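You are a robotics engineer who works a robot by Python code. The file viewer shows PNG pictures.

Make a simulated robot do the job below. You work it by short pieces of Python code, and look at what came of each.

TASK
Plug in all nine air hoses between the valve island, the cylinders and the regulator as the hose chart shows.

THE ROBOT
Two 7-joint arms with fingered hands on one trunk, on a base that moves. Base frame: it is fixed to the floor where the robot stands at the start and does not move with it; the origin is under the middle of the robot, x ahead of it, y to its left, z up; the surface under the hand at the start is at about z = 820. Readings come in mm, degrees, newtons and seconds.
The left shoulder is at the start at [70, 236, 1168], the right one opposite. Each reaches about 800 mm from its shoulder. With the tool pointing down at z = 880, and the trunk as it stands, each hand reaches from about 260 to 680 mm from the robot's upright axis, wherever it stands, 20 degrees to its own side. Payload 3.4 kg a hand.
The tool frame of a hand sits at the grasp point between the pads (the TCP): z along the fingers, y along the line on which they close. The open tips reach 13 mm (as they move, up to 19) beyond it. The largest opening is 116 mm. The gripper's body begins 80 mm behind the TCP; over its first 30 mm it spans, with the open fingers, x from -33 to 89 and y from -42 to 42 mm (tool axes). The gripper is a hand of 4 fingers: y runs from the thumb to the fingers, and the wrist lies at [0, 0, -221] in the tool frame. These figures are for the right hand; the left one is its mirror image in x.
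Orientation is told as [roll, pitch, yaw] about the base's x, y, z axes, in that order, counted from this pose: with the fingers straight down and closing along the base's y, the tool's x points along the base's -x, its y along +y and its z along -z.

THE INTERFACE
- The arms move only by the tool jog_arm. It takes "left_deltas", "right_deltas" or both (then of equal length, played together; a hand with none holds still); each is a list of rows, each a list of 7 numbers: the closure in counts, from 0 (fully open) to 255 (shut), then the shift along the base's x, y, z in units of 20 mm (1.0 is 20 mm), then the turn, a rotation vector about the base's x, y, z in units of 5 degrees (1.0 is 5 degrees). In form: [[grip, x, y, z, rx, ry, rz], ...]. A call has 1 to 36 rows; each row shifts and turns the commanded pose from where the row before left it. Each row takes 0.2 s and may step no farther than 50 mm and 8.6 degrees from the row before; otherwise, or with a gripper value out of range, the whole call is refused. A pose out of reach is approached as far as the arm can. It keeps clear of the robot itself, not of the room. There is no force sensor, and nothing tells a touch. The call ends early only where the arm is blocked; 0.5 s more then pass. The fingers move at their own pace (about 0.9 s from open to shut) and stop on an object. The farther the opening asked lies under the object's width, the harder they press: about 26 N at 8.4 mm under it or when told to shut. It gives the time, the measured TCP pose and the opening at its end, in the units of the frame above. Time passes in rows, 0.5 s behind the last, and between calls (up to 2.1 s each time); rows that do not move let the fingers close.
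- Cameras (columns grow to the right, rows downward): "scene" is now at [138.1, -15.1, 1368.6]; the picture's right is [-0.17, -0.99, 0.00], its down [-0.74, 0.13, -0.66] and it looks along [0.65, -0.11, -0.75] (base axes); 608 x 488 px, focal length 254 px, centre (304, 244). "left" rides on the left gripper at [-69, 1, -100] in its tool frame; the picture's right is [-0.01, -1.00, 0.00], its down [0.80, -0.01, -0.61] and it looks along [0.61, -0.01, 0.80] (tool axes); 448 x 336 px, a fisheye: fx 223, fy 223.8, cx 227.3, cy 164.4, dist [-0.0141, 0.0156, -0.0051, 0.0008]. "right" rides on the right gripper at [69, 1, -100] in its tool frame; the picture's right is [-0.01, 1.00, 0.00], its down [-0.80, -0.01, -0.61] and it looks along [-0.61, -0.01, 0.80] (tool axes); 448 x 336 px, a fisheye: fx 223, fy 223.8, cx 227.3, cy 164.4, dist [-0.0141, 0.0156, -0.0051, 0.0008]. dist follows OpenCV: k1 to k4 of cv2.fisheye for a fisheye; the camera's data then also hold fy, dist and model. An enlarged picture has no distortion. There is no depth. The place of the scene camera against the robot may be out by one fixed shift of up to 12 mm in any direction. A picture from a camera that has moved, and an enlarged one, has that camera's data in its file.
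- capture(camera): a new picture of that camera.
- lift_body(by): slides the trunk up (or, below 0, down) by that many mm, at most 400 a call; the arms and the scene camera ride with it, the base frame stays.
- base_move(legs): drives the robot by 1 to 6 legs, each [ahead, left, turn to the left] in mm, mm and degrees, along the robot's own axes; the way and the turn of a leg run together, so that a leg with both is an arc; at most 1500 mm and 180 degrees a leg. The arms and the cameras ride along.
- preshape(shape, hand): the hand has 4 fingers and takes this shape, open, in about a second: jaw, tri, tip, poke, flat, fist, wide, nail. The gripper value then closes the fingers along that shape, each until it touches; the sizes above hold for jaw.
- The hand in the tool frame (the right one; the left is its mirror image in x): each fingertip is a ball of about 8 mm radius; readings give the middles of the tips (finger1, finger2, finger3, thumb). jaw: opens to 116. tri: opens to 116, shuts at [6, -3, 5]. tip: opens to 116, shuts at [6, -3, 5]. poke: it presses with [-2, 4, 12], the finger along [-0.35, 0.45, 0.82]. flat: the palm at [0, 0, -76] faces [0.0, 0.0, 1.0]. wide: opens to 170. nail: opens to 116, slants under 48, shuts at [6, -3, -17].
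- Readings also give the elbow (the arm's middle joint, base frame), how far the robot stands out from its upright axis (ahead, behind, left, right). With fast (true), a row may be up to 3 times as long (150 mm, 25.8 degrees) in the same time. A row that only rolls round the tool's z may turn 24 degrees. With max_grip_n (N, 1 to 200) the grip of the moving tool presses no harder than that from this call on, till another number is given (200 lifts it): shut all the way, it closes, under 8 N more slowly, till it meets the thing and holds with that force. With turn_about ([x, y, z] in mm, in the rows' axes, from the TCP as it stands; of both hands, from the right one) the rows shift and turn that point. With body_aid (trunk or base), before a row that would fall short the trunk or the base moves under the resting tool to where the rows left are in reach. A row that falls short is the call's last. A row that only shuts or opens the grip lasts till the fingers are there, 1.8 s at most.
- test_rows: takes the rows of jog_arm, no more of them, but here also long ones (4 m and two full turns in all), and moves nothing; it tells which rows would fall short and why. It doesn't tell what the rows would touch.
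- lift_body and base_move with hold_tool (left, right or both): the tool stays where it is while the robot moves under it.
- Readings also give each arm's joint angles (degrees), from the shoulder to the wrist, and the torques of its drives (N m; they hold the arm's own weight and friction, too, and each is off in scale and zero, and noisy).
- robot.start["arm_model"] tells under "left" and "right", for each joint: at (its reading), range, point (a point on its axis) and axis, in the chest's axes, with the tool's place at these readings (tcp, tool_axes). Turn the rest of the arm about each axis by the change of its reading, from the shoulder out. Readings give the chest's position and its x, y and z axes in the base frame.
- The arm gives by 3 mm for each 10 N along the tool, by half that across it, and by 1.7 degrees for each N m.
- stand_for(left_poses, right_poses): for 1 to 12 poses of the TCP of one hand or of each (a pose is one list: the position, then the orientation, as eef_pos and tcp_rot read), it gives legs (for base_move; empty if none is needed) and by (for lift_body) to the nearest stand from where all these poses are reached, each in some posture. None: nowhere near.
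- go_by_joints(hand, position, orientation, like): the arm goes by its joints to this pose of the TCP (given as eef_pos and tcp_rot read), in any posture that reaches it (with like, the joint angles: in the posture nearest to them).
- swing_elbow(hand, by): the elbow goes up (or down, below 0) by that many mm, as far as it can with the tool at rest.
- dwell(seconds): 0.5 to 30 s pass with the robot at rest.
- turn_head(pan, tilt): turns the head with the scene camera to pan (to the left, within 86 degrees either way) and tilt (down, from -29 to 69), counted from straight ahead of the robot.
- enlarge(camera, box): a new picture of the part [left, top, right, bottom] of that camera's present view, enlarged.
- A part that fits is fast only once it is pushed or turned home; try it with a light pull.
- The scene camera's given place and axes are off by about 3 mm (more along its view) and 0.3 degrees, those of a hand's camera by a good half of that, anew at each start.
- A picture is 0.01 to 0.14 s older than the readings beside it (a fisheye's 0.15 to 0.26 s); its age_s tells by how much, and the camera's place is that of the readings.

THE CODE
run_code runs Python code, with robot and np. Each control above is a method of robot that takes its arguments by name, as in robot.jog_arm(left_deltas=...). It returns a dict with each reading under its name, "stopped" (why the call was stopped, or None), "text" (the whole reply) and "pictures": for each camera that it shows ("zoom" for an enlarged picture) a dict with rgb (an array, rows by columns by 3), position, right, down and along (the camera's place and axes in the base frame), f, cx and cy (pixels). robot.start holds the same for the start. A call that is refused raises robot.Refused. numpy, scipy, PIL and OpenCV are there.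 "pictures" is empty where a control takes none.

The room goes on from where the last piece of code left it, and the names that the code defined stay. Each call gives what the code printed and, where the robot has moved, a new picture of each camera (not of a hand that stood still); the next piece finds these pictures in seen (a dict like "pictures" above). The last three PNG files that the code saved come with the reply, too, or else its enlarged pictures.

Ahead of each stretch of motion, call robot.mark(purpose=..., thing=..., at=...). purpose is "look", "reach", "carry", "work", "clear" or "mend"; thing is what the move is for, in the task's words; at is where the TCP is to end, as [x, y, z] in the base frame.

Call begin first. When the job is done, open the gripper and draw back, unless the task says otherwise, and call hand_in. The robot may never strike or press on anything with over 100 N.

Request:
begin()

```text
The code runs in /workdir/runs/start0.
t: 0.0
left_eef_pos: [402.1, 84.3, 1199.6]
left_tcp_rot: [0.0, 0.0, -0.1]
left_width: 116.1
left_shape: jaw
left_fingertips: [[-18.6, 66.3, 4.2], [19.7, 66.1, 4.9], [18.6, -65.7, 5.7], [-19.6, -66.1, 5.0]]
left_joint angles: [114.5, 27.1, -73.6, 91.9, -65.0, 115.2, -16.2]
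left_joint torques: [10.52, 0.23, 2.42, -3.3, 0.1, -0.2, -0.12]
left_elbow: [298.1, 338.7, 1281.9]
right_eef_pos: [361.8, -196.6, 1156.2]
right_tcp_rot: [0.2, 0.0, 0.0]
right_width: 115.7
right_shape: jaw
right_fingertips: [[18.9, 66.3, 5.6], [-19.4, 66.1, 5.2], [-18.7, -66.6, 5.0], [19.1, -66.4, 5.2]]
right_joint angles: [-4.2, 146.6, 30.5, 115.1, -31.1, 80.9, 128.7]
right_joint torques: [6.21, 2.25, 3.36, -5.37, 0.04, 0.14, -0.04]
right_elbow: [112.5, -374.9, 1402.9]
trunk travel left (down, up): [-675.0, 265.0]
robot x, y, heading: [0.7, 1.3, 0.1]
stands out: [498.0, 263.0, 406.0, 449.0]
chest position: [2.6, -1.1, 1169.0]
chest axes: [[1.0, 0.0, -0.0022], [0.0, 1.0, 0.0003], [0.0022, -0.0003, 1.0]]
head pan, tilt: [-9.8, 48.6]
at 0 s; pictures: scene, right, left
```

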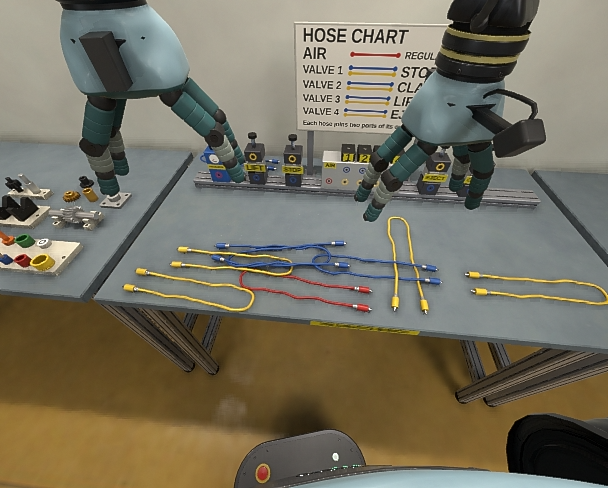

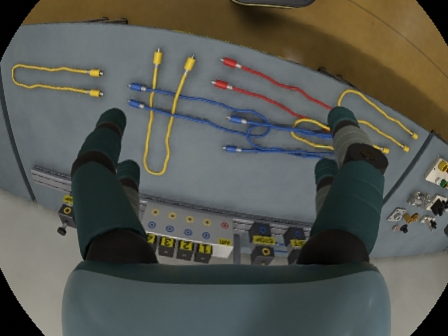

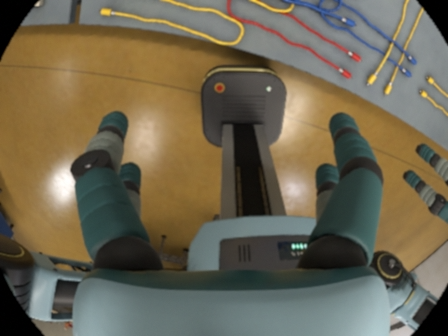

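```python
import numpy as np, cv2, json
from PIL import Image
print(robot.start.keys())
print({k:(v if k not in('pictures','text','arm_model') else None) for k,v in robot.start.items()})
print(robot.start['arm_model'])
for k,v in robot.start['pictures'].items():
    print(k,{a:b for a,b in v.items() if a!='rgb'})
r=robot.enlarge(camera='scene',box=[285,10,465,150])
r=robot.enlarge(camera='scene',box=[180,110,370,210])
r=robot.enlarge(camera='scene',box=[310,110,550,220])
print(r['text'])
print({a:b for a,b in r['pictures']['zoom'].items() if a!='rgb'})
```

```text
dict_keys(['stopped', 'text', 't', 'left_eef_pos', 'left_tcp_rot', 'left_width', 'left_shape', 'left_fingertips', 'left_joint angles', 'left_joint torques', 'left_elbow', 'right_eef_pos', 'right_tcp_rot', 'right_width', 'right_shape', 'right_fingertips', 'right_joint angles', 'right_joint torques', 'right_elbow', 'trunk travel left (down, up)', 'robot x, y, heading', 'stands out', 'chest position', 'chest axes', 'head pan, tilt', 'pictures', 'arm_model'])
{'stopped': None, 'text': None, 't': 0.0, 'left_eef_pos': [402.1, 84.3, 1199.6], 'left_tcp_rot': [0.0, 0.0, -0.1], 'left_width': 116.1, 'left_shape': 'jaw', 'left_fingertips': [[-18.6, 66.3, 4.2], [19.7, 66.1, 4.9], [18.6, -65.7, 5.7], [-19.6, -66.1, 5.0]], 'left_joint angles': [114.5, 27.1, -73.6, 91.9, -65.0, 115.2, -16.2], 'left_joint torques': [10.52, 0.23, 2.42, -3.3, 0.1, -0.2, -0.12], 'left_elbow': [298.1, 338.7, 1281.9], 'right_eef_pos': [361.8, -196.6, 1156.2], 'right_tcp_rot': [0.2, 0.0, 0.0], 'right_width': 115.7, 'right_shape': 'jaw', 'right_fingertips': [[18.9, 66.3, 5.6], [-19.4, 66.1, 5.2], [-18.7, -66.6, 5.0], [19.1, -66.4, 5.2]], 'right_joint angles': [-4.2, 146.6, 30.5, 115.1, -31.1, 80.9, 128.7], 'right_joint torques': [6.21, 2.25, 3.36, -5.37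, 0.04, 0.14, -0.04], 'right_elbow': [112.5, -374.9, 1402.9], 'trunk travel left (down, up)': [-675.0, 265.0], 'robot x, y, heading': [0.7, 1.3, 0.1], 'stands out': [498.0, 263.0, 406.0, 449.0], 'chest position': [2.6, -1.1, 1169.0], 'chest axes': [[1.0, 0.0, -0.0022], [0.0, 1.0, 0.0003], [0.0022, -0.0003, 1.0]], 'head pan, tilt': [-9.8, 48.6], 'pictures': None, 'arm_model': None}
{'left': {'at': [114.54, 27.1, -73.55, 91.95, -65.0, 115.16, -16.24], 'range': [[-66.0, 170.0], [-23.0, 147.0], [-147.0, 147.0], [2.0, 144.0], [-164.0, 164.0], [-115.0, 115.0], [-172.0, 172.0]], 'point': [[67.4, 169.6, 0.2], [67.4, 236.5, 0.2], [133.8, 273.9, 30.6], [296.6, 336.7, 114.4], [344.5, 264.5, 166.9], [396.3, 85.3, 255.1], [396.6, 85.2, 200.1]], 'axis': [[0.0, -1.0, 0.0003], [-0.4174, 0.0003, 0.9087], [-0.8089, -0.4557, -0.3714], [0.5176, -0.2523, -0.8176], [-0.2512, 0.8686, -0.4271], [0.96, 0.2798, 0.0044], [-0.0048, 0.0008, 1.0]], 'slides': [False, False, False, False, False, False, False], 'tcp': [397.4, 85.1, 33.6], 'tool_axes': [[-1.0, -0.0002, -0.0048], [-0.0002, 1.0, -0.0008], [0.0048, -0.0008, -1.0]]}, 'right': {'at': [-4.2, 146.55, 30.52, 115.07, -31.14, 80.87, 128.67], 'range': [[-66.0, 170.0], [-23.0, 147.0], [-147.0, 147.0], [2.0, 144.0], [-164.0, 164.0], [-115.0, 115.0], [-172.0, 172.0]], 'point': [[67.4, -168.8, 0.3], [67.4, -235.7, 0.3], [72.2, -280.9, 68.6], [108.8, -374.2, 234.3], [195.9, -323.4, 243.4], [355.1, -196.0, 211.4], [355.3, -196.0, 156.4]], 'axis': [[0.0, -1.0, 0.0003], [-0.9975, 0.0, 0.0711], [0.0593, -0.5509, 0.8325], [-0.4728, 0.719, 0.5094], [0.7713, 0.6172, -0.1554], [-0.625, 0.7806, -0.0016], [0.0036, 0.0008, -1.0]], 'slides': [False, False, False, False, False, False, False], 'tcp': [355.9, -195.8, -10.1], 'tool_axes': [[-1.0, -0.0003, -0.0036], [-0.0003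, 1.0, 0.0008], [0.0036, 0.0008, -1.0]]}}
scene {'position': array([ 138.1,  -15.1, 1368.6]), 'right': array([-0.1695, -0.9855,  0.    ]), 'down': array([-0.7402,  0.1273, -0.6602]), 'along': array([ 0.6507, -0.1119, -0.7511]), 'f': 254.0, 'cx': 304.0, 'cy': 244.0, 'age_s': 0.081}
right {'position': array([ 293.4, -197.5, 1258.1]), 'right': array([0.0077, 1.    , 0.0022]), 'down': array([ 0.7953, -0.0075,  0.6062]), 'along': array([ 0.6062, -0.003 , -0.7953]), 'f': 223.0, 'cx': 227.3, 'cy': 164.4, 'fy': 223.8, 'dist': array([-0.0141,  0.0156, -0.0051,  0.0008]), 'model': 'fisheye', 'age_s': 0.2}
left {'position': array([ 471.5,   86.9, 1302.7]), 'right': array([ 8.2e-03, -1.0e+00,  4.0e-04]), 'down': array([-0.7944, -0.0062,  0.6072]), 'along': array([-0.6072, -0.0052, -0.7945]), 'f': 223.0, 'cx': 227.3, 'cy': 164.4, 'fy': 223.8, 'dist': array([-0.0141,  0.0156, -0.0051,  0.0008]), 'model': 'fisheye', 'age_s': 0.189}
2.53 times; it has an f, cx and cy of its own
{'position': array([ 138.1,  -15.1, 1368.6]), 'right': array([-0.1695, -0.9855,  0.    ]), 'down': array([-0.7402,  0.1273, -0.6602]), 'along': array([ 0.6507, -0.1119, -0.7511]), 'f': 643.5, 'cx': -15.2, 'cy': 444.1, 'age_s': 0.081}
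at 0 s; pictures: 002_zoom.png, 003_zoom.png, 004_zoom.png
```

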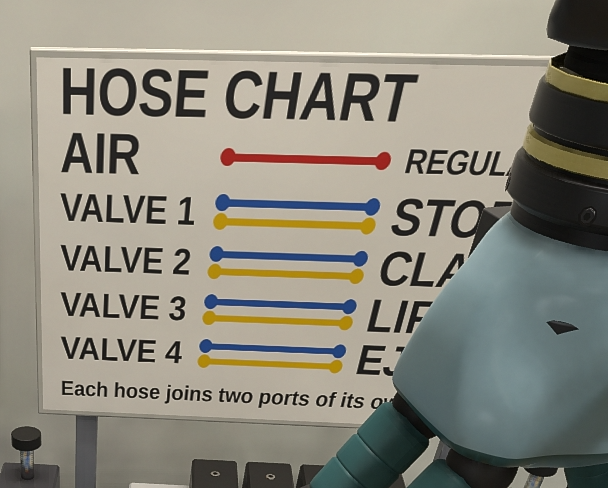

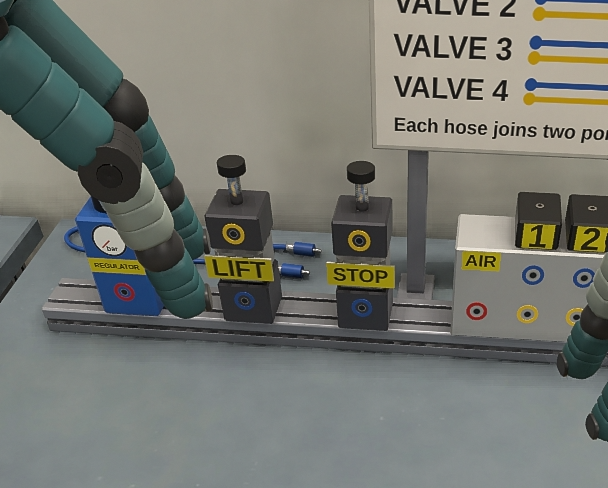

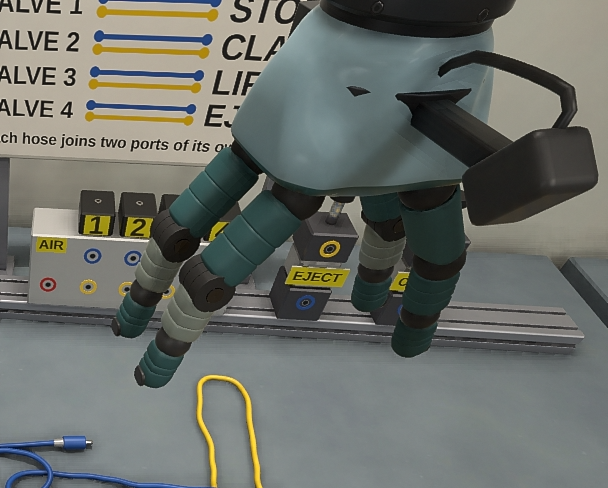

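```python
r=robot.enlarge(camera='scene',box=[110,215,290,330])
r=robot.enlarge(camera='scene',box=[270,205,450,330])
r=robot.enlarge(camera='scene',box=[440,230,608,340])
```

```text
at 0 s; pictures: 005_zoom.png, 006_zoom.png, 007_zoom.png
```

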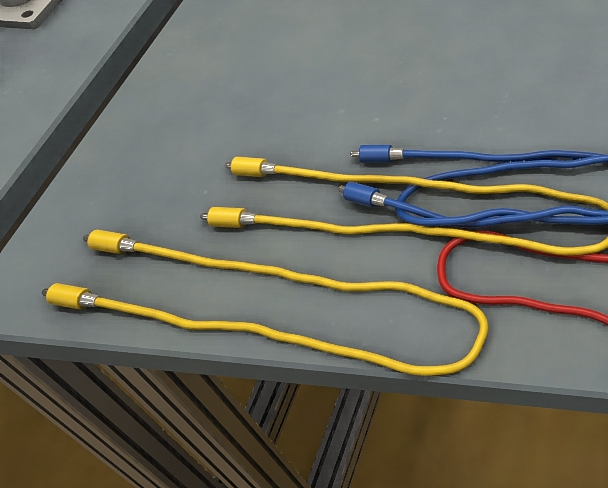

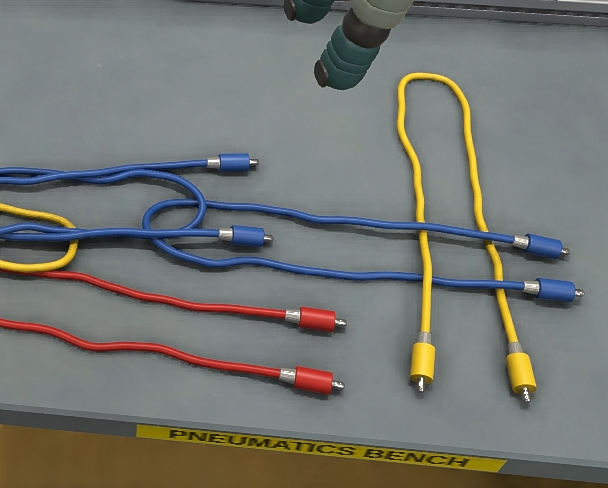

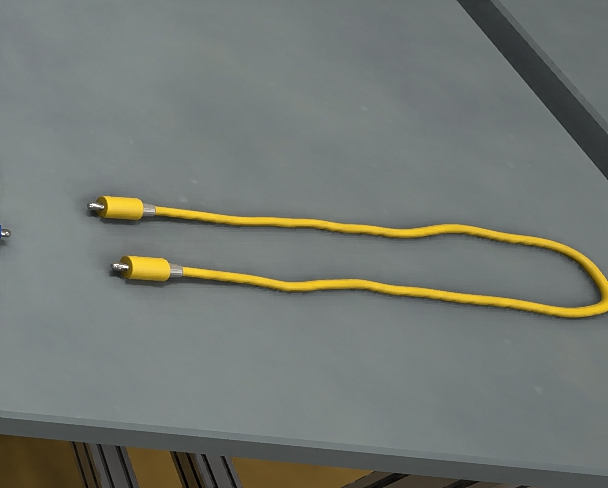

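```python
r=robot.enlarge(camera='right',box=[100,30,280,180])
print({a:b for a,b in r['pictures']['zoom'].items() if a!='rgb'})
r=robot.enlarge(camera='right',box=[200,40,430,200])
r=robot.enlarge(camera='right',box=[130,180,320,290])
```

```text
{'position': array([ 293.4, -197.5, 1258.1]), 'right': array([0.0077, 1.    , 0.0022]), 'down': array([ 0.7953, -0.0075,  0.6062]), 'along': array([ 0.6062, -0.003 , -0.7953]), 'f': 433.8, 'cx': 327.7, 'cy': 379.3, 'age_s': 0.2}
at 0 s; pictures: 008_zoom.png, 009_zoom.png, 010_zoom.png
```

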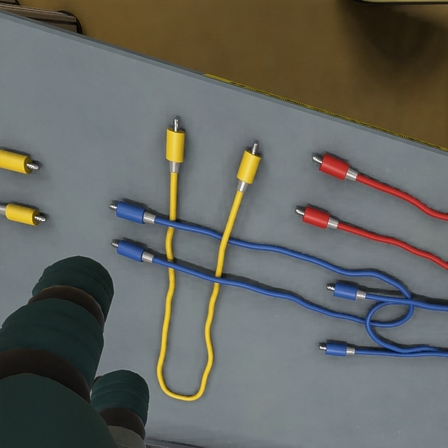

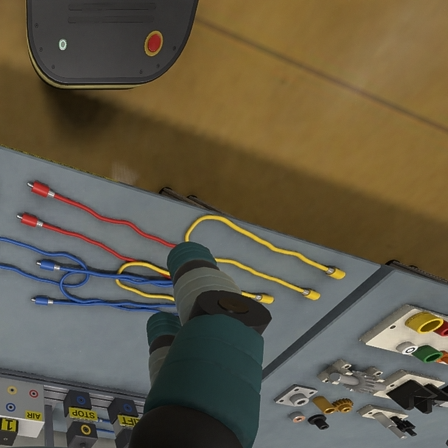

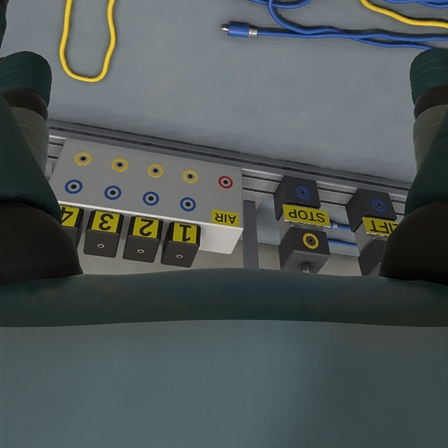

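```python
from scipy.spatial.transform import Rotation as Rot
def ray(p,u,v):
    if p.get('model')=='fisheye':
        K=np.array([[p['f'],0,p['cx']],[0,p['fy'],p['cy']],[0,0,1.]])
        x=(u-p['cx'])/p['f']; y=(v-p['cy'])/p['fy']; td=np.hypot(x,y); k=p['dist']; t=td
        for _ in range(10):
            t=td/(1+k[0]*t**2+k[1]*t**4+k[2]*t**6+k[3]*t**8)
        s=np.sin(t)/max(td,1e-9)
        d=x*s*p['right']+y*s*p['down']+np.cos(t)*p['along']
    else:
        d=(u-p['cx'])/p['f']*p['right']+(v-p['cy'])/p['f']*p['down']+p['along']
    return np.array(p['position'],float),d/np.linalg.norm(d)
def proj(p,X):
    X=np.asarray(X,float)-p['position']
    x=X@p['right'];y=X@p['down'];z=X@p['along']
    if p.get('model')=='fisheye':
        r=np.hypot(x,y);t=np.arctan2(r,z);k=p['dist']
        td=t*(1+k[0]*t**2+k[1]*t**4+k[2]*t**6+k[3]*t**8)
        s=td/np.maximum(r,1e-9)
        return np.stack([p['cx']+p['f']*x*s,p['cy']+p['fy']*y*s],-1)
    return np.stack([p['cx']+p['f']*x/z,p['cy']+p['f']*y/z],-1)
def onz(p,u,v,z):
    o,d=ray(p,u,v);return o+d*(z-o[2])/d[2]
def onplane(p,u,v,P0,n):
    o,d=ray(p,u,v);return o+d*((np.asarray(P0)-o)@n)/(d@n)
def tri(rays):
    A=np.zeros((3,3));b=np.zeros(3)
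    for o,d in rays:
        M=np.eye(3)-np.outer(d,d);A+=M;b+=M@o
    X=np.linalg.solve(A,b)
    return X,[float(np.linalg.norm(np.cross(X-o,d))) for o,d in rays]
def zoom(cam,box):
    return robot.enlarge(camera=cam,box=[int(round(b)) for b in box])['pictures']['zoom']
def save(rgb,name,scale=1):
    im=Image.fromarray(np.asarray(rgb).astype(np.uint8))
    if scale!=1: im=im.resize((int(im.width*scale),int(im.height*scale)),Image.LANCZOS)
    im.save(name)
np.set_printoptions(precision=1,suppress=True,linewidth=160)
S0=robot.start['pictures']['scene'];R0=robot.start['pictures']['right'];L0=robot.start['pictures']['left']
# table front edge
a=onz(S0,94,298,820);b=onz(S0,600,348,820);print(a,b,np.degrees(np.arctan2(*(b-a)[[1,0]])))
Zs=zoom('scene',[180,110,370,210]);Zs2=zoom('scene',[310,110,550,220]);Zr=zoom('right',[130,180,320,290])
for n,a,b in [('air',(477,311),(226,182)),('b1',(533,275),(188,204)),('y1',(527,314),(191,177)),('stopB',(362,308),(303,193)),('stopY',(355,239),(311,241)),('liftB',(245,300),(378,205))]:
    print(n,tri([ray(Zs,*a),ray(Zr,*b)]))
Zs3=zoom('scene',[270,205,450,330]);Zr3=zoom('right',[100,30,280,180])
for n,a,b in [('r1',(314,381),(335,166)),('r2',(318,320),(317,216)),('y1',(423,360),(249,167)),('y2',(520,372),(176,146)),('b',(556,290),(130,210)),('b',(544,246),(130,250)),('b',(248,236),(345,290)),('b',(234,162),(337,348))]:
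    print(n,tri([ray(Zs3,*a),ray(Zr3,*b)]))
```

```text
[527.9 434.1 820. ] [ 218.7 -664.   820. ] -105.72634188586703
air (array([ 777.5, -205.2,  901.2]), [6.7311675807156925, 6.731167580715582])
b1 (array([ 766.9, -252.6,  942.1]), [6.856971522502462, 6.85697152250225])
y1 (array([ 763. , -250.9,  903.1]), [6.124810013722986, 6.124810013723049])
stopB (array([816. , -97.7, 891.3]), [6.426059540247866, 6.426059540247812])
stopY (array([831.3, -94.9, 956.3]), [7.795938251020964, 7.79593825102093])
liftB (array([853.3,  16.4, 887.5]), [7.52242958042287, 7.52242958042318])
r1 (array([ 375. , -189.7,  852.8]), [2.153659812514345, 2.1536598125141877])
r2 (array([ 415.9, -205.8,  856.8]), [2.594251299610051, 2.594251299610042])
y1 (array([ 373.1, -261.7,  862.4]), [2.031503709139834, 2.0315037091398445])
y2 (array([ 356.2, -320.5,  860.5]), [0.7114294367856155, 0.7114294367856027])
b (array([ 402.9, -366. ,  874.2]), [1.2341756363644434, 1.2341756363644794])
b (array([ 437.7, -375.5,  875.1]), [1.3667739738916385, 1.3667739738916518])
b (array([ 491.4, -178.5,  855.7]), [4.490731725079734, 4.4907317250796766])
b (array([ 561.2, -186.3,  857.6]), [5.242547901114138, 5.242547901114238])
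at 0 s; pictures: 013_zoom.png, 014_zoom.png, 015_zoom.png
```

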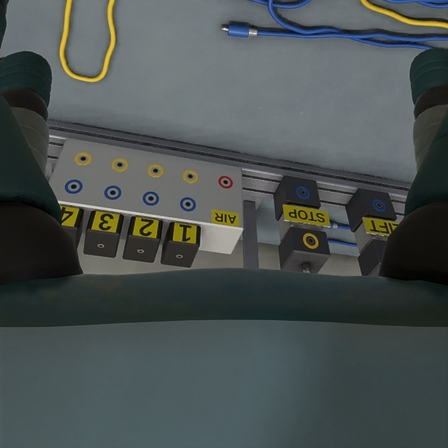

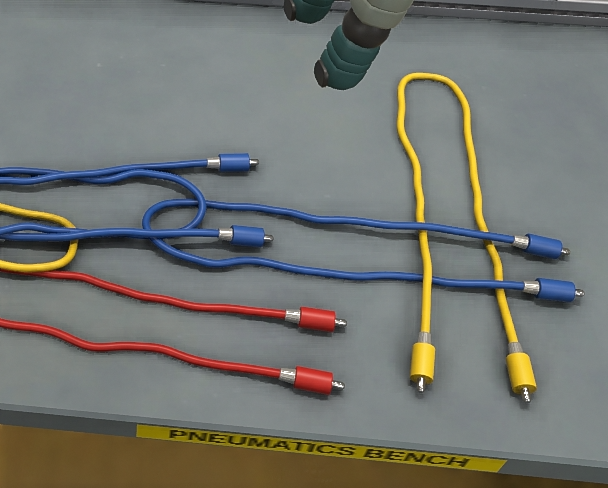

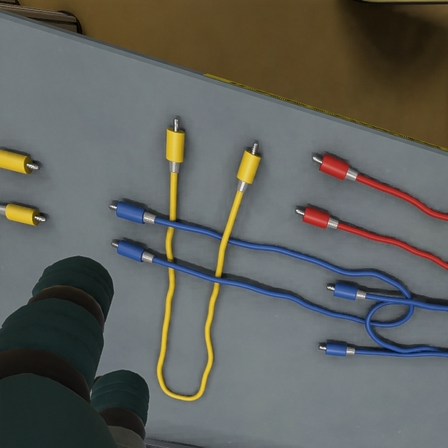

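```python
def zat(cam,p,X,half=50):
    u,v=proj(p,X)
    W,H=(608,488) if cam=='scene' else (448,336)
    hw=half; hh=half*H/W if cam=='scene' else half
    u=np.clip(u,hw,W-hw);v=np.clip(v,hh,H-hh)
    return zoom(cam,[u-hw,v-hh,u+hw,v+hh])
A1=zoom('scene',[345,255,447,337])
A2=zoom('right',[145,40,245,110])
A3=zoom('scene',[305,125,407,207])
print(A2['rgb'].shape,A2['f'])
```

```text
(448, 448, 3) 850.4
at 0 s; pictures: 016_zoom.png, 017_zoom.png, 018_zoom.png
```

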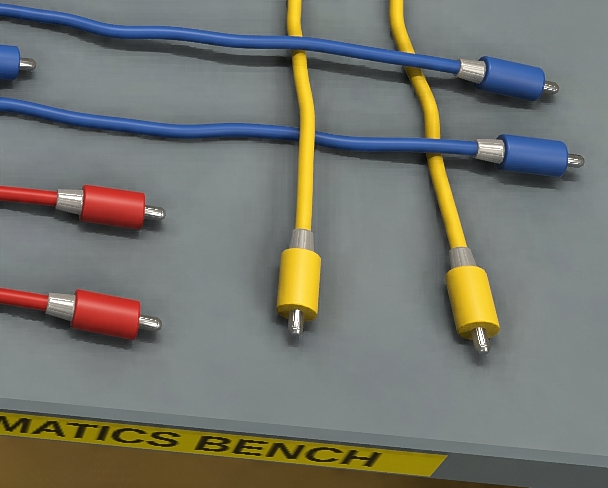

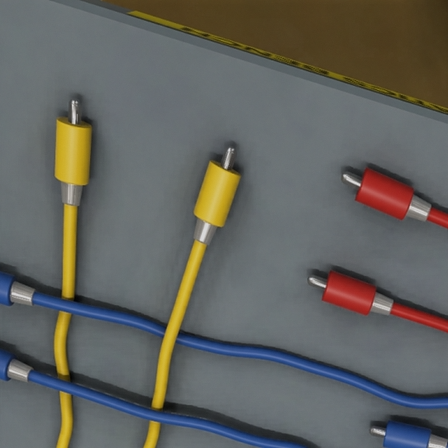

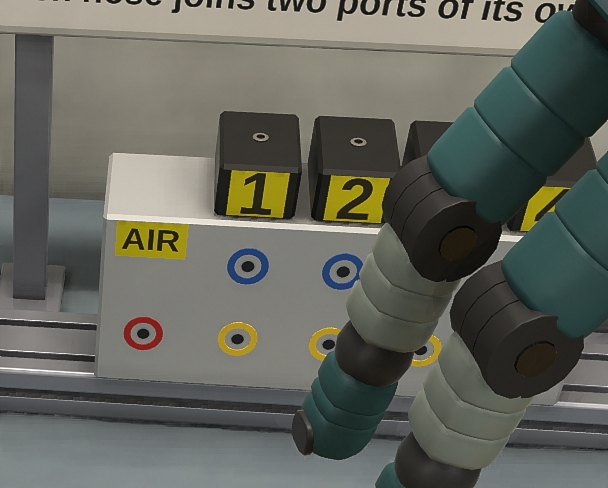

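```python
from scipy.optimize import least_squares
from scipy import ndimage as ndi
def cmask(rgb,c):
    hsv=cv2.cvtColor(np.ascontiguousarray(rgb).astype(np.uint8),cv2.COLOR_RGB2HSV).astype(int)
    H,S,V=hsv[...,0],hsv[...,1],hsv[...,2]
    if c=='y': return (H>=17)&(H<=34)&(S>130)&(V>70)
    if c=='b': return (H>=103)&(H<=122)&(S>115)&(V>35)
    if c=='r': return ((H<=7)|(H>=172))&(S>130)&(V>45)
def blob(p,c,uv,op=5):
    m=cmask(p['rgb'],c); m=ndi.binary_fill_holes(m)
    if op: m=cv2.morphologyEx(m.astype(np.uint8),cv2.MORPH_OPEN,np.ones((op,op),np.uint8))>0
    lab,n=ndi.label(m)
    ys,xs=np.nonzero(m); i=np.argmin((xs-uv[0])**2+(ys-uv[1])**2)
    mm=lab==lab[ys[i],xs[i]]; ys,xs=np.nonzero(mm)
    return np.array([xs.mean(),ys.mean()]),mm
pairs=[]
for c,a,b in [('y',(299,283),(217,193)),('y',(472,302),(73,150)),('r',(107,314),(385,193)),('r',(113,206),(349,292))]:
    pa,_=blob(A1,c,a);pb,_=blob(A2,c,b);pairs.append((ray(A1,*pa),ray(A2,*pb),'plug'))
# more plugs
def both(c,Xs_uv,Xr_uv,kind):
    zs=zoom('scene',[np.clip(Xs_uv[0]-51,0,506),Xs_uv[1]-41,np.clip(Xs_uv[0]-51,0,506)+102,Xs_uv[1]+41])
    zr=zoom('right',[Xr_uv[0]-30,Xr_uv[1]-30,Xr_uv[0]+30,Xr_uv[1]+30])
    o,d=ray(S0,*Xs_uv);pa,ma=blob(zs,c,proj(zs,o+d*500))
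    o,d=ray(R0,*Xr_uv);pb,mb=blob(zr,c,proj(zr,o+d*500))
    print(c,kind,ma.sum(),mb.sum())
    pairs.append((ray(zs,*pa),ray(zr,*pb),kind))
both('y',(474,274),(94,73),'plug') if False else None
both('y',(480,292),(95,73),'plug')
both('y',(474,274),(95,93),'plug')
both('y',(129,288),(413,135),'plug')
both('y',(141,271),(405,149),'plug')
both('b',(339,243),(231,149),'plug')
both('r',(329,181),(225,225),'port')
both('b',(347,170),(207,235),'port')
both('y',(345,182),(207,222),'port')
both('b',(293,180),(264,229),'port')
both('y',(291,158),(268,252),'port')
def res(s,show=False):
    out=[];zs=[]
    for (o1,d1),r2,k in pairs:
        X,e=tri([(o1+s,d1),r2]);
        n=np.cross(d1,r2[1]);n/=np.linalg.norm(n)
        out.append((o1+s-r2[0])@n)
        if k=='plug': zs.append(X[2])
        if show: print(k,X,np.round(out[-1],1))
    zs=np.array(zs)
    return np.r_[out,(zs-zs.mean())*0.3,s*0.05]
res(np.zeros(3),True)
s=least_squares(res,np.zeros(3)).x;print(s);res(s,True)
```

```text
y plug 2625 2222
y plug 2326 2141
y plug 2274 686
y plug 2007 737
b plug 1622 3528
r port 994 1715
b port 1144 1937
y port 1005 1790
b port 1030 1521
y port 1253 1683
plug [ 374.  -263.1  857.9] 4.0
plug [ 356.2 -321.3  860.2] 1.9
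plug [ 376.4 -190.4  850.6] 5.0
plug [ 418.3 -206.8  853.4] 5.6
plug [ 363.7 -455.5  868.7] -2.3
plug [ 403.8 -461.5  875.4] -1.5
plug [525.6 343.1 835.3] 12.0
plug [569.7 326.  836.2] 12.2
plug [ 564.7 -187.7  853.7] 9.7
port [ 782.2 -206.1  897.9] 13.5
port [ 769.7 -253.4  940.3] 13.8
port [ 765.9 -252.5  900.3] 13.2
port [818.1 -97.7 889.8] 14.0
port [821.7 -97.4 960.5] 14.2
[  0.1  -4.7 -16. ]
plug [ 375.9 -267.1  841.1] 0.3
plug [ 358.9 -328.4  839.3] 0.4
plug [ 376.3 -191.8  840. ] -0.4
plug [ 419.6 -208.9  840.5] -0.6
plug [ 370.  -474.8  837.7] 0.2
plug [ 415.2 -486.6  837.9] 0.1
plug [514.9 326.2 843.5] 0.0
plug [558.  310.1 843.8] -0.0
plug [ 566.2 -189.5  843. ] -0.3
port [ 774.6 -206.8  895.4] 0.4
port [ 762.  -253.4  937.5] 0.4
port [ 761.8 -253.3  895.3] 0.3
port [805.1 -99.9 890.9] 0.7
port [805.1 -99.8 962.3] 0.6
at 0 s; pictures: 036_zoom.png, 037_zoom.png, 038_zoom.png
```

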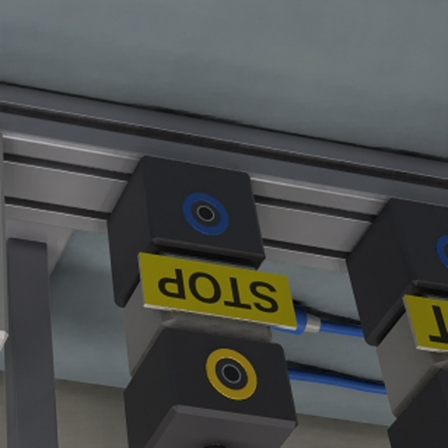

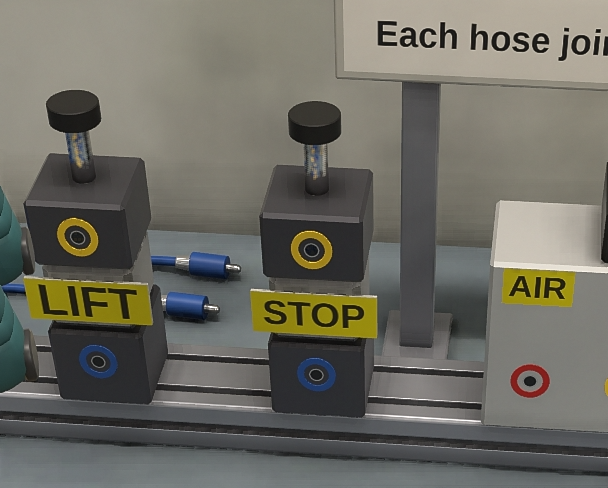

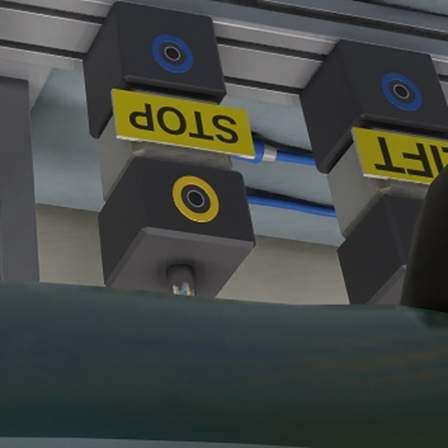

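```python
SS=np.array([-4.,0.,-13.])
def cor(p,s=None):
    q=dict(p);q['position']=np.array(p['position'])+(SS if s is None else s);return q
TH=np.radians(-15.7)
U=np.array([np.cos(TH),np.sin(TH),0]);V=np.array([-np.sin(TH),np.cos(TH),0]);Zv=np.array([0,0,1.])
def B2W(u,v,z): return u*U+v*V+z*Zv
def W2B(X): X=np.asarray(X);return np.array([X@U,X@V,X[2]])
def ortho(pics,z,ur=(350,1000),vr=(-650,550),sc=1.2,grid=True):
    us=np.arange(ur[1],ur[0],-1/sc);vs=np.arange(vr[1],vr[0],-1/sc)
    P=us[:,None,None]*U+vs[None,:,None]*V+z*Zv
    out=np.zeros(P.shape[:2]+(3,),np.uint8)
    for p in pics:
        uv=proj(p,P).astype(np.float32);h,w=p['rgb'].shape[:2]
        ok=(uv[...,0]>1)&(uv[...,0]<w-2)&(uv[...,1]>1)&(uv[...,1]<h-2)&((P-p['position'])@p['along']>0)
        im=cv2.remap(np.ascontiguousarray(p['rgb']).astype(np.uint8),uv[...,0],uv[...,1],cv2.INTER_CUBIC)
        out[ok]=im[ok]
    if grid:
        for u in range(int(np.ceil(ur[0]/100)*100),int(ur[1]),100):
            y=int((ur[1]-u)*sc);cv2.line(out,(0,y),(12,y),(255,255,255),1);cv2.putText(out,str(u),(14,y+4),0,0.4,(255,255,255),1)
            for v in range(int(np.ceil(vr[0]/100)*100),int(vr[1]),100):
                cv2.drawMarker(out,(int((vr[1]-v)*sc),y),(255,255,255),cv2.MARKER_CROSS,5,1)
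        for v in range(int(np.ceil(vr[0]/100)*100),int(vr[1]),100):
            x=int((vr[1]-v)*sc);cv2.putText(out,str(v),(x-12,12),0,0.4,(255,255,255),1)
    return out
tiles=[S0]
for x in range(80,608,130):
    for y in (130,235):
        x0=min(x,608-150);tiles.append(zoom('scene',[x0,y,x0+150,y+120]))
M0=[cor(t) for t in tiles]
save(ortho(M0,826),'map0.png')
save(ortho(M0,826,ur=(370,680),vr=(-270,330),sc=2.3),'map1.png')
```

```text
at 0 s; pictures: map0.png, map1.png
```

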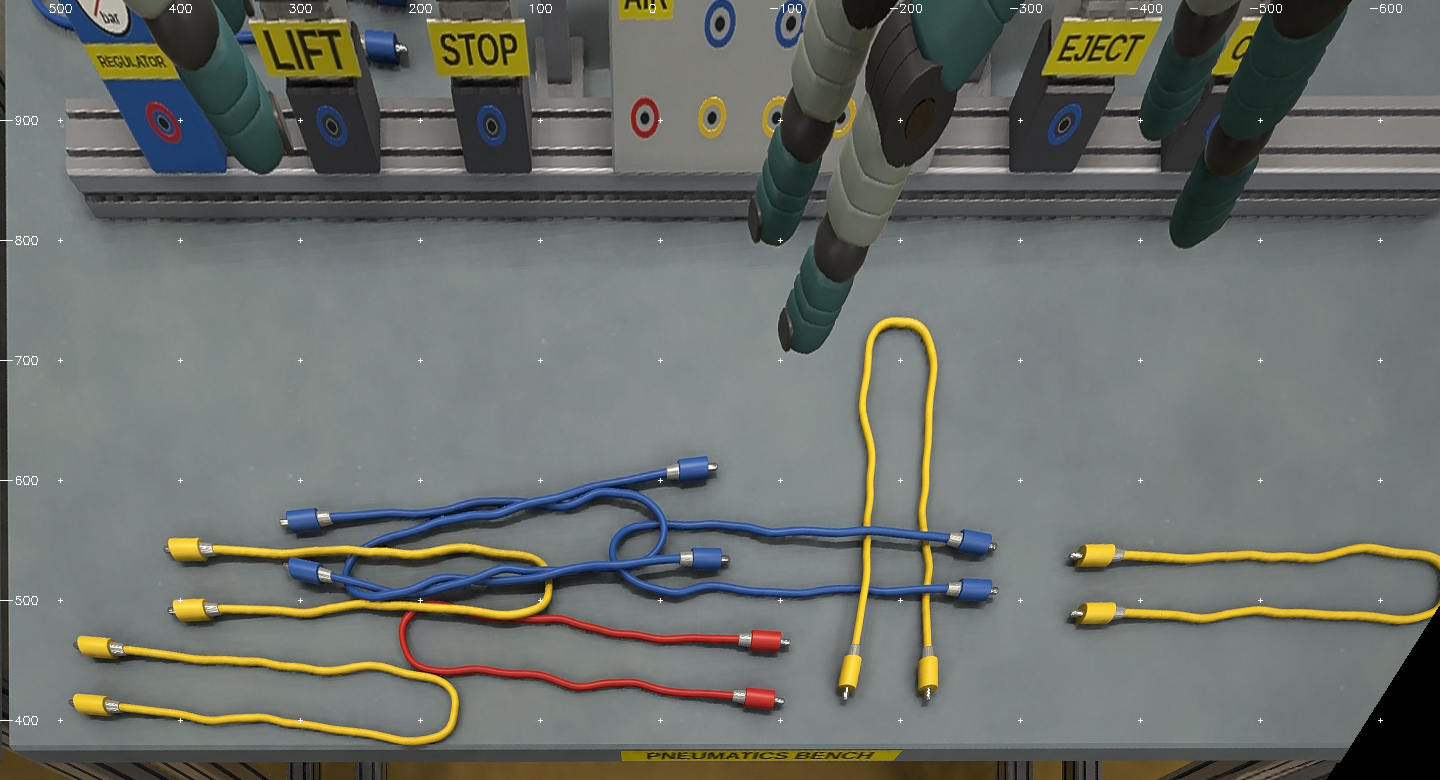

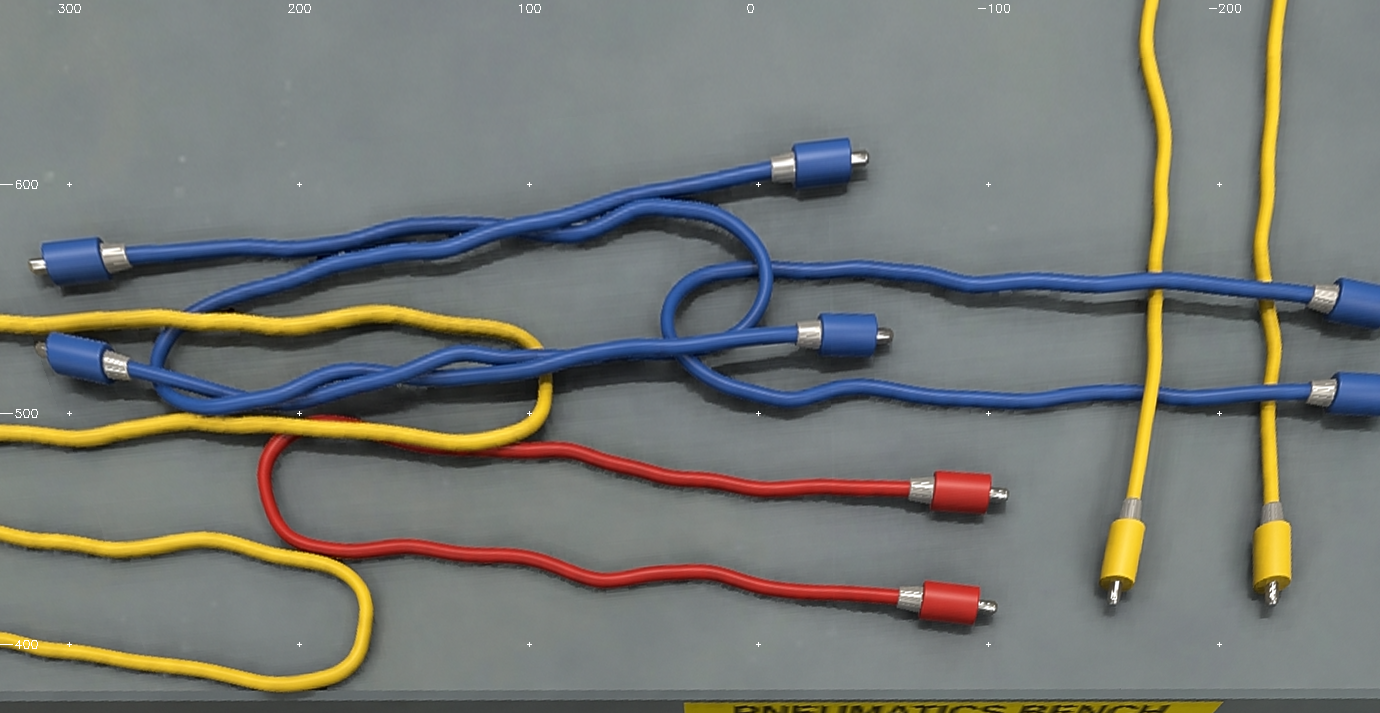

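```python
robot.mark(purpose='reach',thing='hose plug',at=[361.8,-196.6,1156.2])
r=robot.preshape(shape='tip',hand='right')
print(r['text'])
```

```text
t: 0.9
left_eef_pos: [402.3, 84.0, 1199.2]
left_tcp_rot: [0.0, 0.0, -0.1]
left_width: 116.1
left_shape: jaw
left_fingertips: [[-18.6, 66.3, 4.2], [19.7, 66.1, 4.9], [18.6, -65.7, 5.7], [-19.6, -66.1, 5.0]]
left_joint angles: [114.5, 27.0, -73.6, 91.9, -65.0, 115.1, -16.3]
left_joint torques: [10.54, 0.36, 2.67, -3.29, 0.08, -0.16, -0.07]
left_elbow: [298.5, 334.9, 1284.8]
right_eef_pos: [362.0, -196.8, 1155.7]
right_tcp_rot: [0.2, 0.1, 0.0]
right_width: 115.7
right_shape: tip
right_fingertips: [[18.9, 66.3, 5.6], [-19.4, 66.1, 5.2], [-18.7, -66.6, 5.0], [19.1, -66.4, 5.2]]
right_joint angles: [-4.3, 146.5, 30.5, 115.1, -31.2, 80.8, 128.6]
right_joint torques: [6.2, 2.44, 3.45, -5.29, 0.06, 0.15, -0.08]
right_elbow: [112.5, -374.9, 1402.9]
trunk travel left (down, up): [-675.0, 265.0]
robot x, y, heading: [0.7, 1.3, 0.1]
stands out: [499.0, 263.0, 406.0, 449.0]
chest position: [2.6, -1.1, 1169.0]
chest axes: [[1.0, 0.0, -0.0022], [0.0, 1.0, 0.0003], [0.0022, -0.0003, 1.0]]
head pan, tilt: [-9.8, 48.6]
at 1 s; pictures: scene
```

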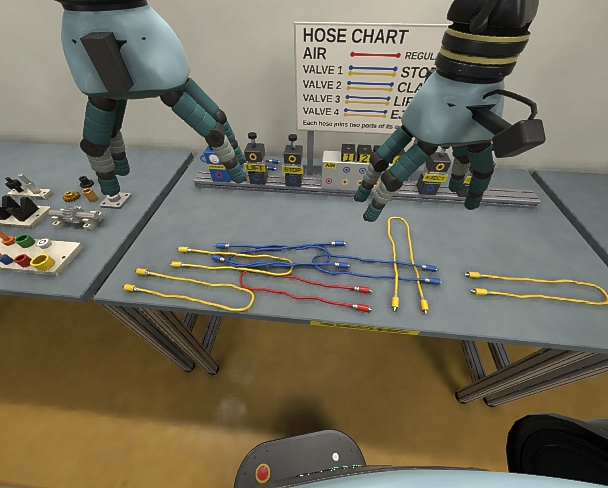

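```python
r=robot.jog_arm(right_deltas=[[185,0,0,0,0,0,0]])
print(r['right_width'],r['right_fingertips'],r['right_eef_pos'])
z=zoom('scene',[350,80,560,240])
```

```text
31.1 [[18.5, 24.1, 5.5], [-18.8, 23.7, 5.1], [-19.3, -24.0, 4.2], [18.9, -23.9, 5.0]] [360.1, -197.3, 1156.2]
at 4 s; pictures: scene, right, 052_zoom.png
```

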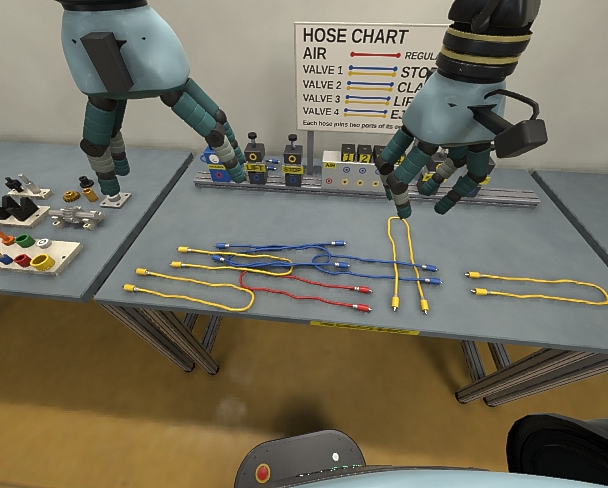

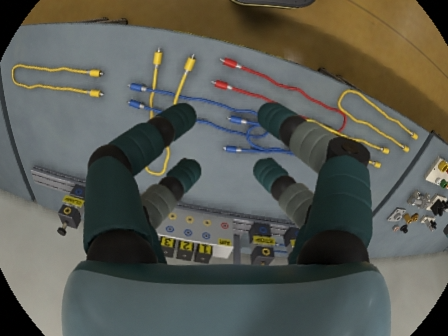

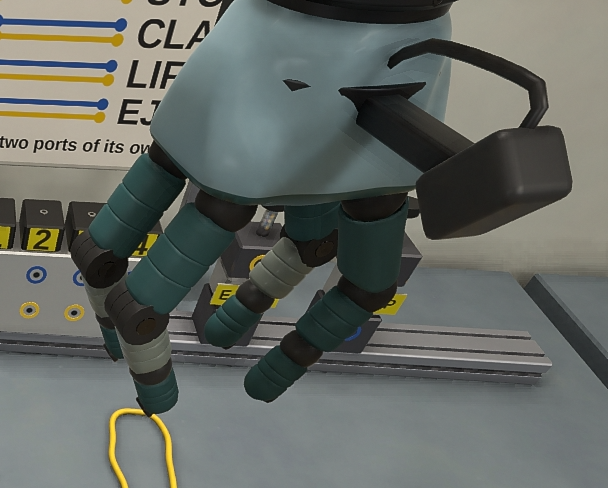

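```python
zl=zoom('left',[150,40,340,290])
print({a:b for a,b in zl.items() if a!='rgb'})
zb=zoom('scene',[185,125,287,207])
zc=cor(zb)
z=zoom('scene',[420,120,608,270])
for n,uv in [('base front',(245,68)),('col bottom L',(222,124)),('col bottom R',(265,124)),('col top L',(220,216)),('col top R',(285,214))]:
    o,d=ray(L0,*uv)
    print(n,[ (o+d*(zz-o[2])/d[2]) for zz in (0,200,300,800,1000)])
```

```text
{'position': array([ 471.8,   86.6, 1302.2]), 'right': array([ 0., -1.,  0.]), 'down': array([-0.8, -0. ,  0.6]), 'along': array([-0.6, -0. , -0.8]), 'f': 320.3, 'cx': 188.0, 'cy': 222.5, 'age_s': 0.198}
base front [array([181. , -19.1,   0. ]), array([225.6,  -2.8, 200. ]), array([247.9,   5.3, 300. ]), array([359.4,  46. , 800. ]), array([ 404. ,   62.3, 1000. ])]
col bottom L [array([-193.7,  115.6,    0. ]), array([-91.6, 111.2, 200. ]), array([-40.5, 109. , 300. ]), array([214.8,  98. , 800. ]), array([ 316.9,   93.6, 1000. ])]
col bottom R [array([-188.5, -167.2,    0. ]), array([ -87.2, -128.2,  200. ]), array([ -36.5, -108.7,  300. ]), array([216.8, -11.1, 800. ]), array([ 318.1,   27.9, 1000. ])]
col top L [array([-1115.7,   140.3,     0. ]), array([-872. ,  132.1,  200. ]), array([-750.2,  128. ,  300. ]), array([-141. ,  107.5,  800. ]), array([ 102.7,   99.3, 1000. ])]
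col top R [array([-1098.7,  -463.3,     0. ]), array([-857.7, -378.9,  200. ]), array([-737.1, -336.6,  300. ]), array([-134.4, -125.4,  800. ]), array([ 106.6,  -41. , 1000. ])]
at 4 s; pictures: 054_zoom.png, 055_zoom.png, 056_zoom.png
```

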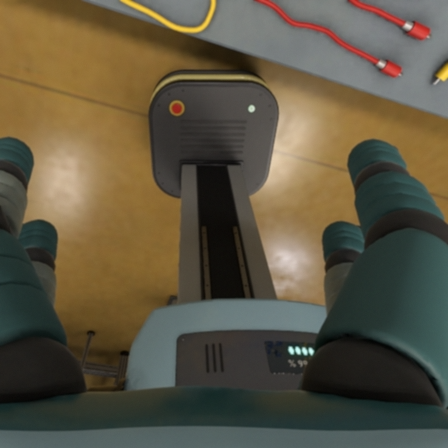

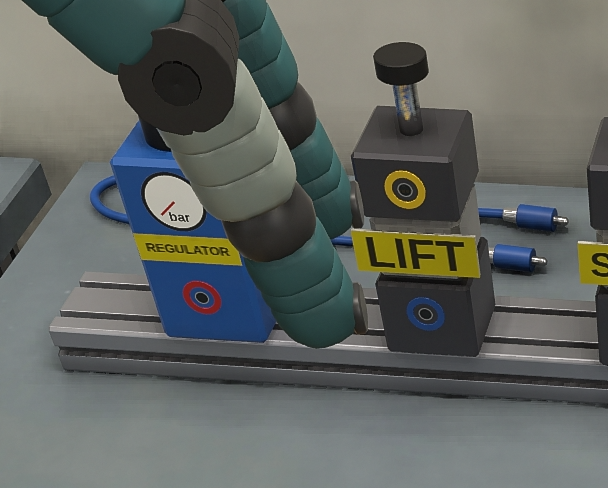

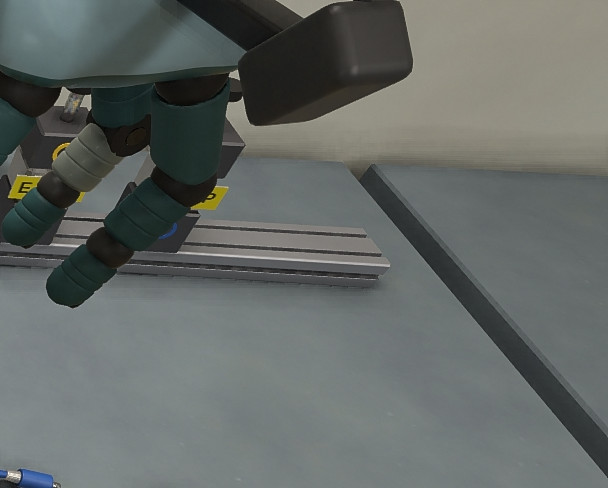

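```python
for uv in [(537,217),(514,259),(92,200),(80,163),(590,190)]: print('B4',W2B(onz(zc,*uv,829)))
S0c=cor(S0)
for uv in [(188,370),(212,372),(462,402),(490,400)]: print('leg',W2B(onz(S0c,*uv,0)))
zl1=zoom('scene',[110,290,260,400]);zl2=zoom('scene',[440,320,608,430])
Zsc=cor(Zs)
P0=B2W(800,0,0)
for n,uv in [('reg',(124,292)),('liftB',(245,300)),('liftY',(233,234)),('stopB',(362,308)),('stopY',(355,239)),('air',(477,311)),('b1',(533,275)),('y1',(527,314))]:
    print(n,W2B(onplane(Zsc,*uv,P0,U)))
for n,a,b in [('air',(477,311),(226,182)),('b1',(533,275),(188,204)),('y1',(527,314),(191,177)),('stopB',(362,308),(303,193)),('stopY',(355,239),(311,241)),('liftB',(245,300),(378,205))]:
    X,e=tri([ray(Zsc,*a),ray(Zr,*b)]);print(n,W2B(X),e)
```

```text
B4 [1004.4  224.5  829. ]
B4 [954.4 230.1 829. ]
B4 [994.7 519.6 829. ]
B4 [1039.8  545.4  829. ]
B4 [1041.1  195.5  829. ]
leg [433.4 630.1   0. ]
leg [436.8 508.8   0. ]
leg [ 432.4 -676.8    0. ]
leg [ 454.  -807.8    0. ]
reg [800.  363.9 893.4]
liftB [800.  241.5 892.7]
liftY [800.  242.6 963.4]
stopB [800.  125.3 891.7]
stopY [800.  129.3 965.2]
air [800.   13.6 896.2]
b1 [800.  -34.7 938.8]
y1 [800.  -34.3 896.3]
air [808.9  13.3 889.6] [0.3762139452560033, 0.37621394525587654]
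b1 [811.2 -35.7 931.3] [0.3893510574987903, 0.38935105749877674]
y1 [810.2 -35.1 889.5] [0.16994350775545364, 0.16994350775546488]
stopB [812.2 127.2 883.2] [0.03003128457821029, 0.03003128457844599]
stopY [823.2 133.  950.2] [1.1706280963163873, 1.1706280963164652]
liftB [814.8 246.3 881.2] [0.9991047404146159, 0.9991047404147337]
at 4 s; pictures: 057_zoom.png, 058_zoom.png
```

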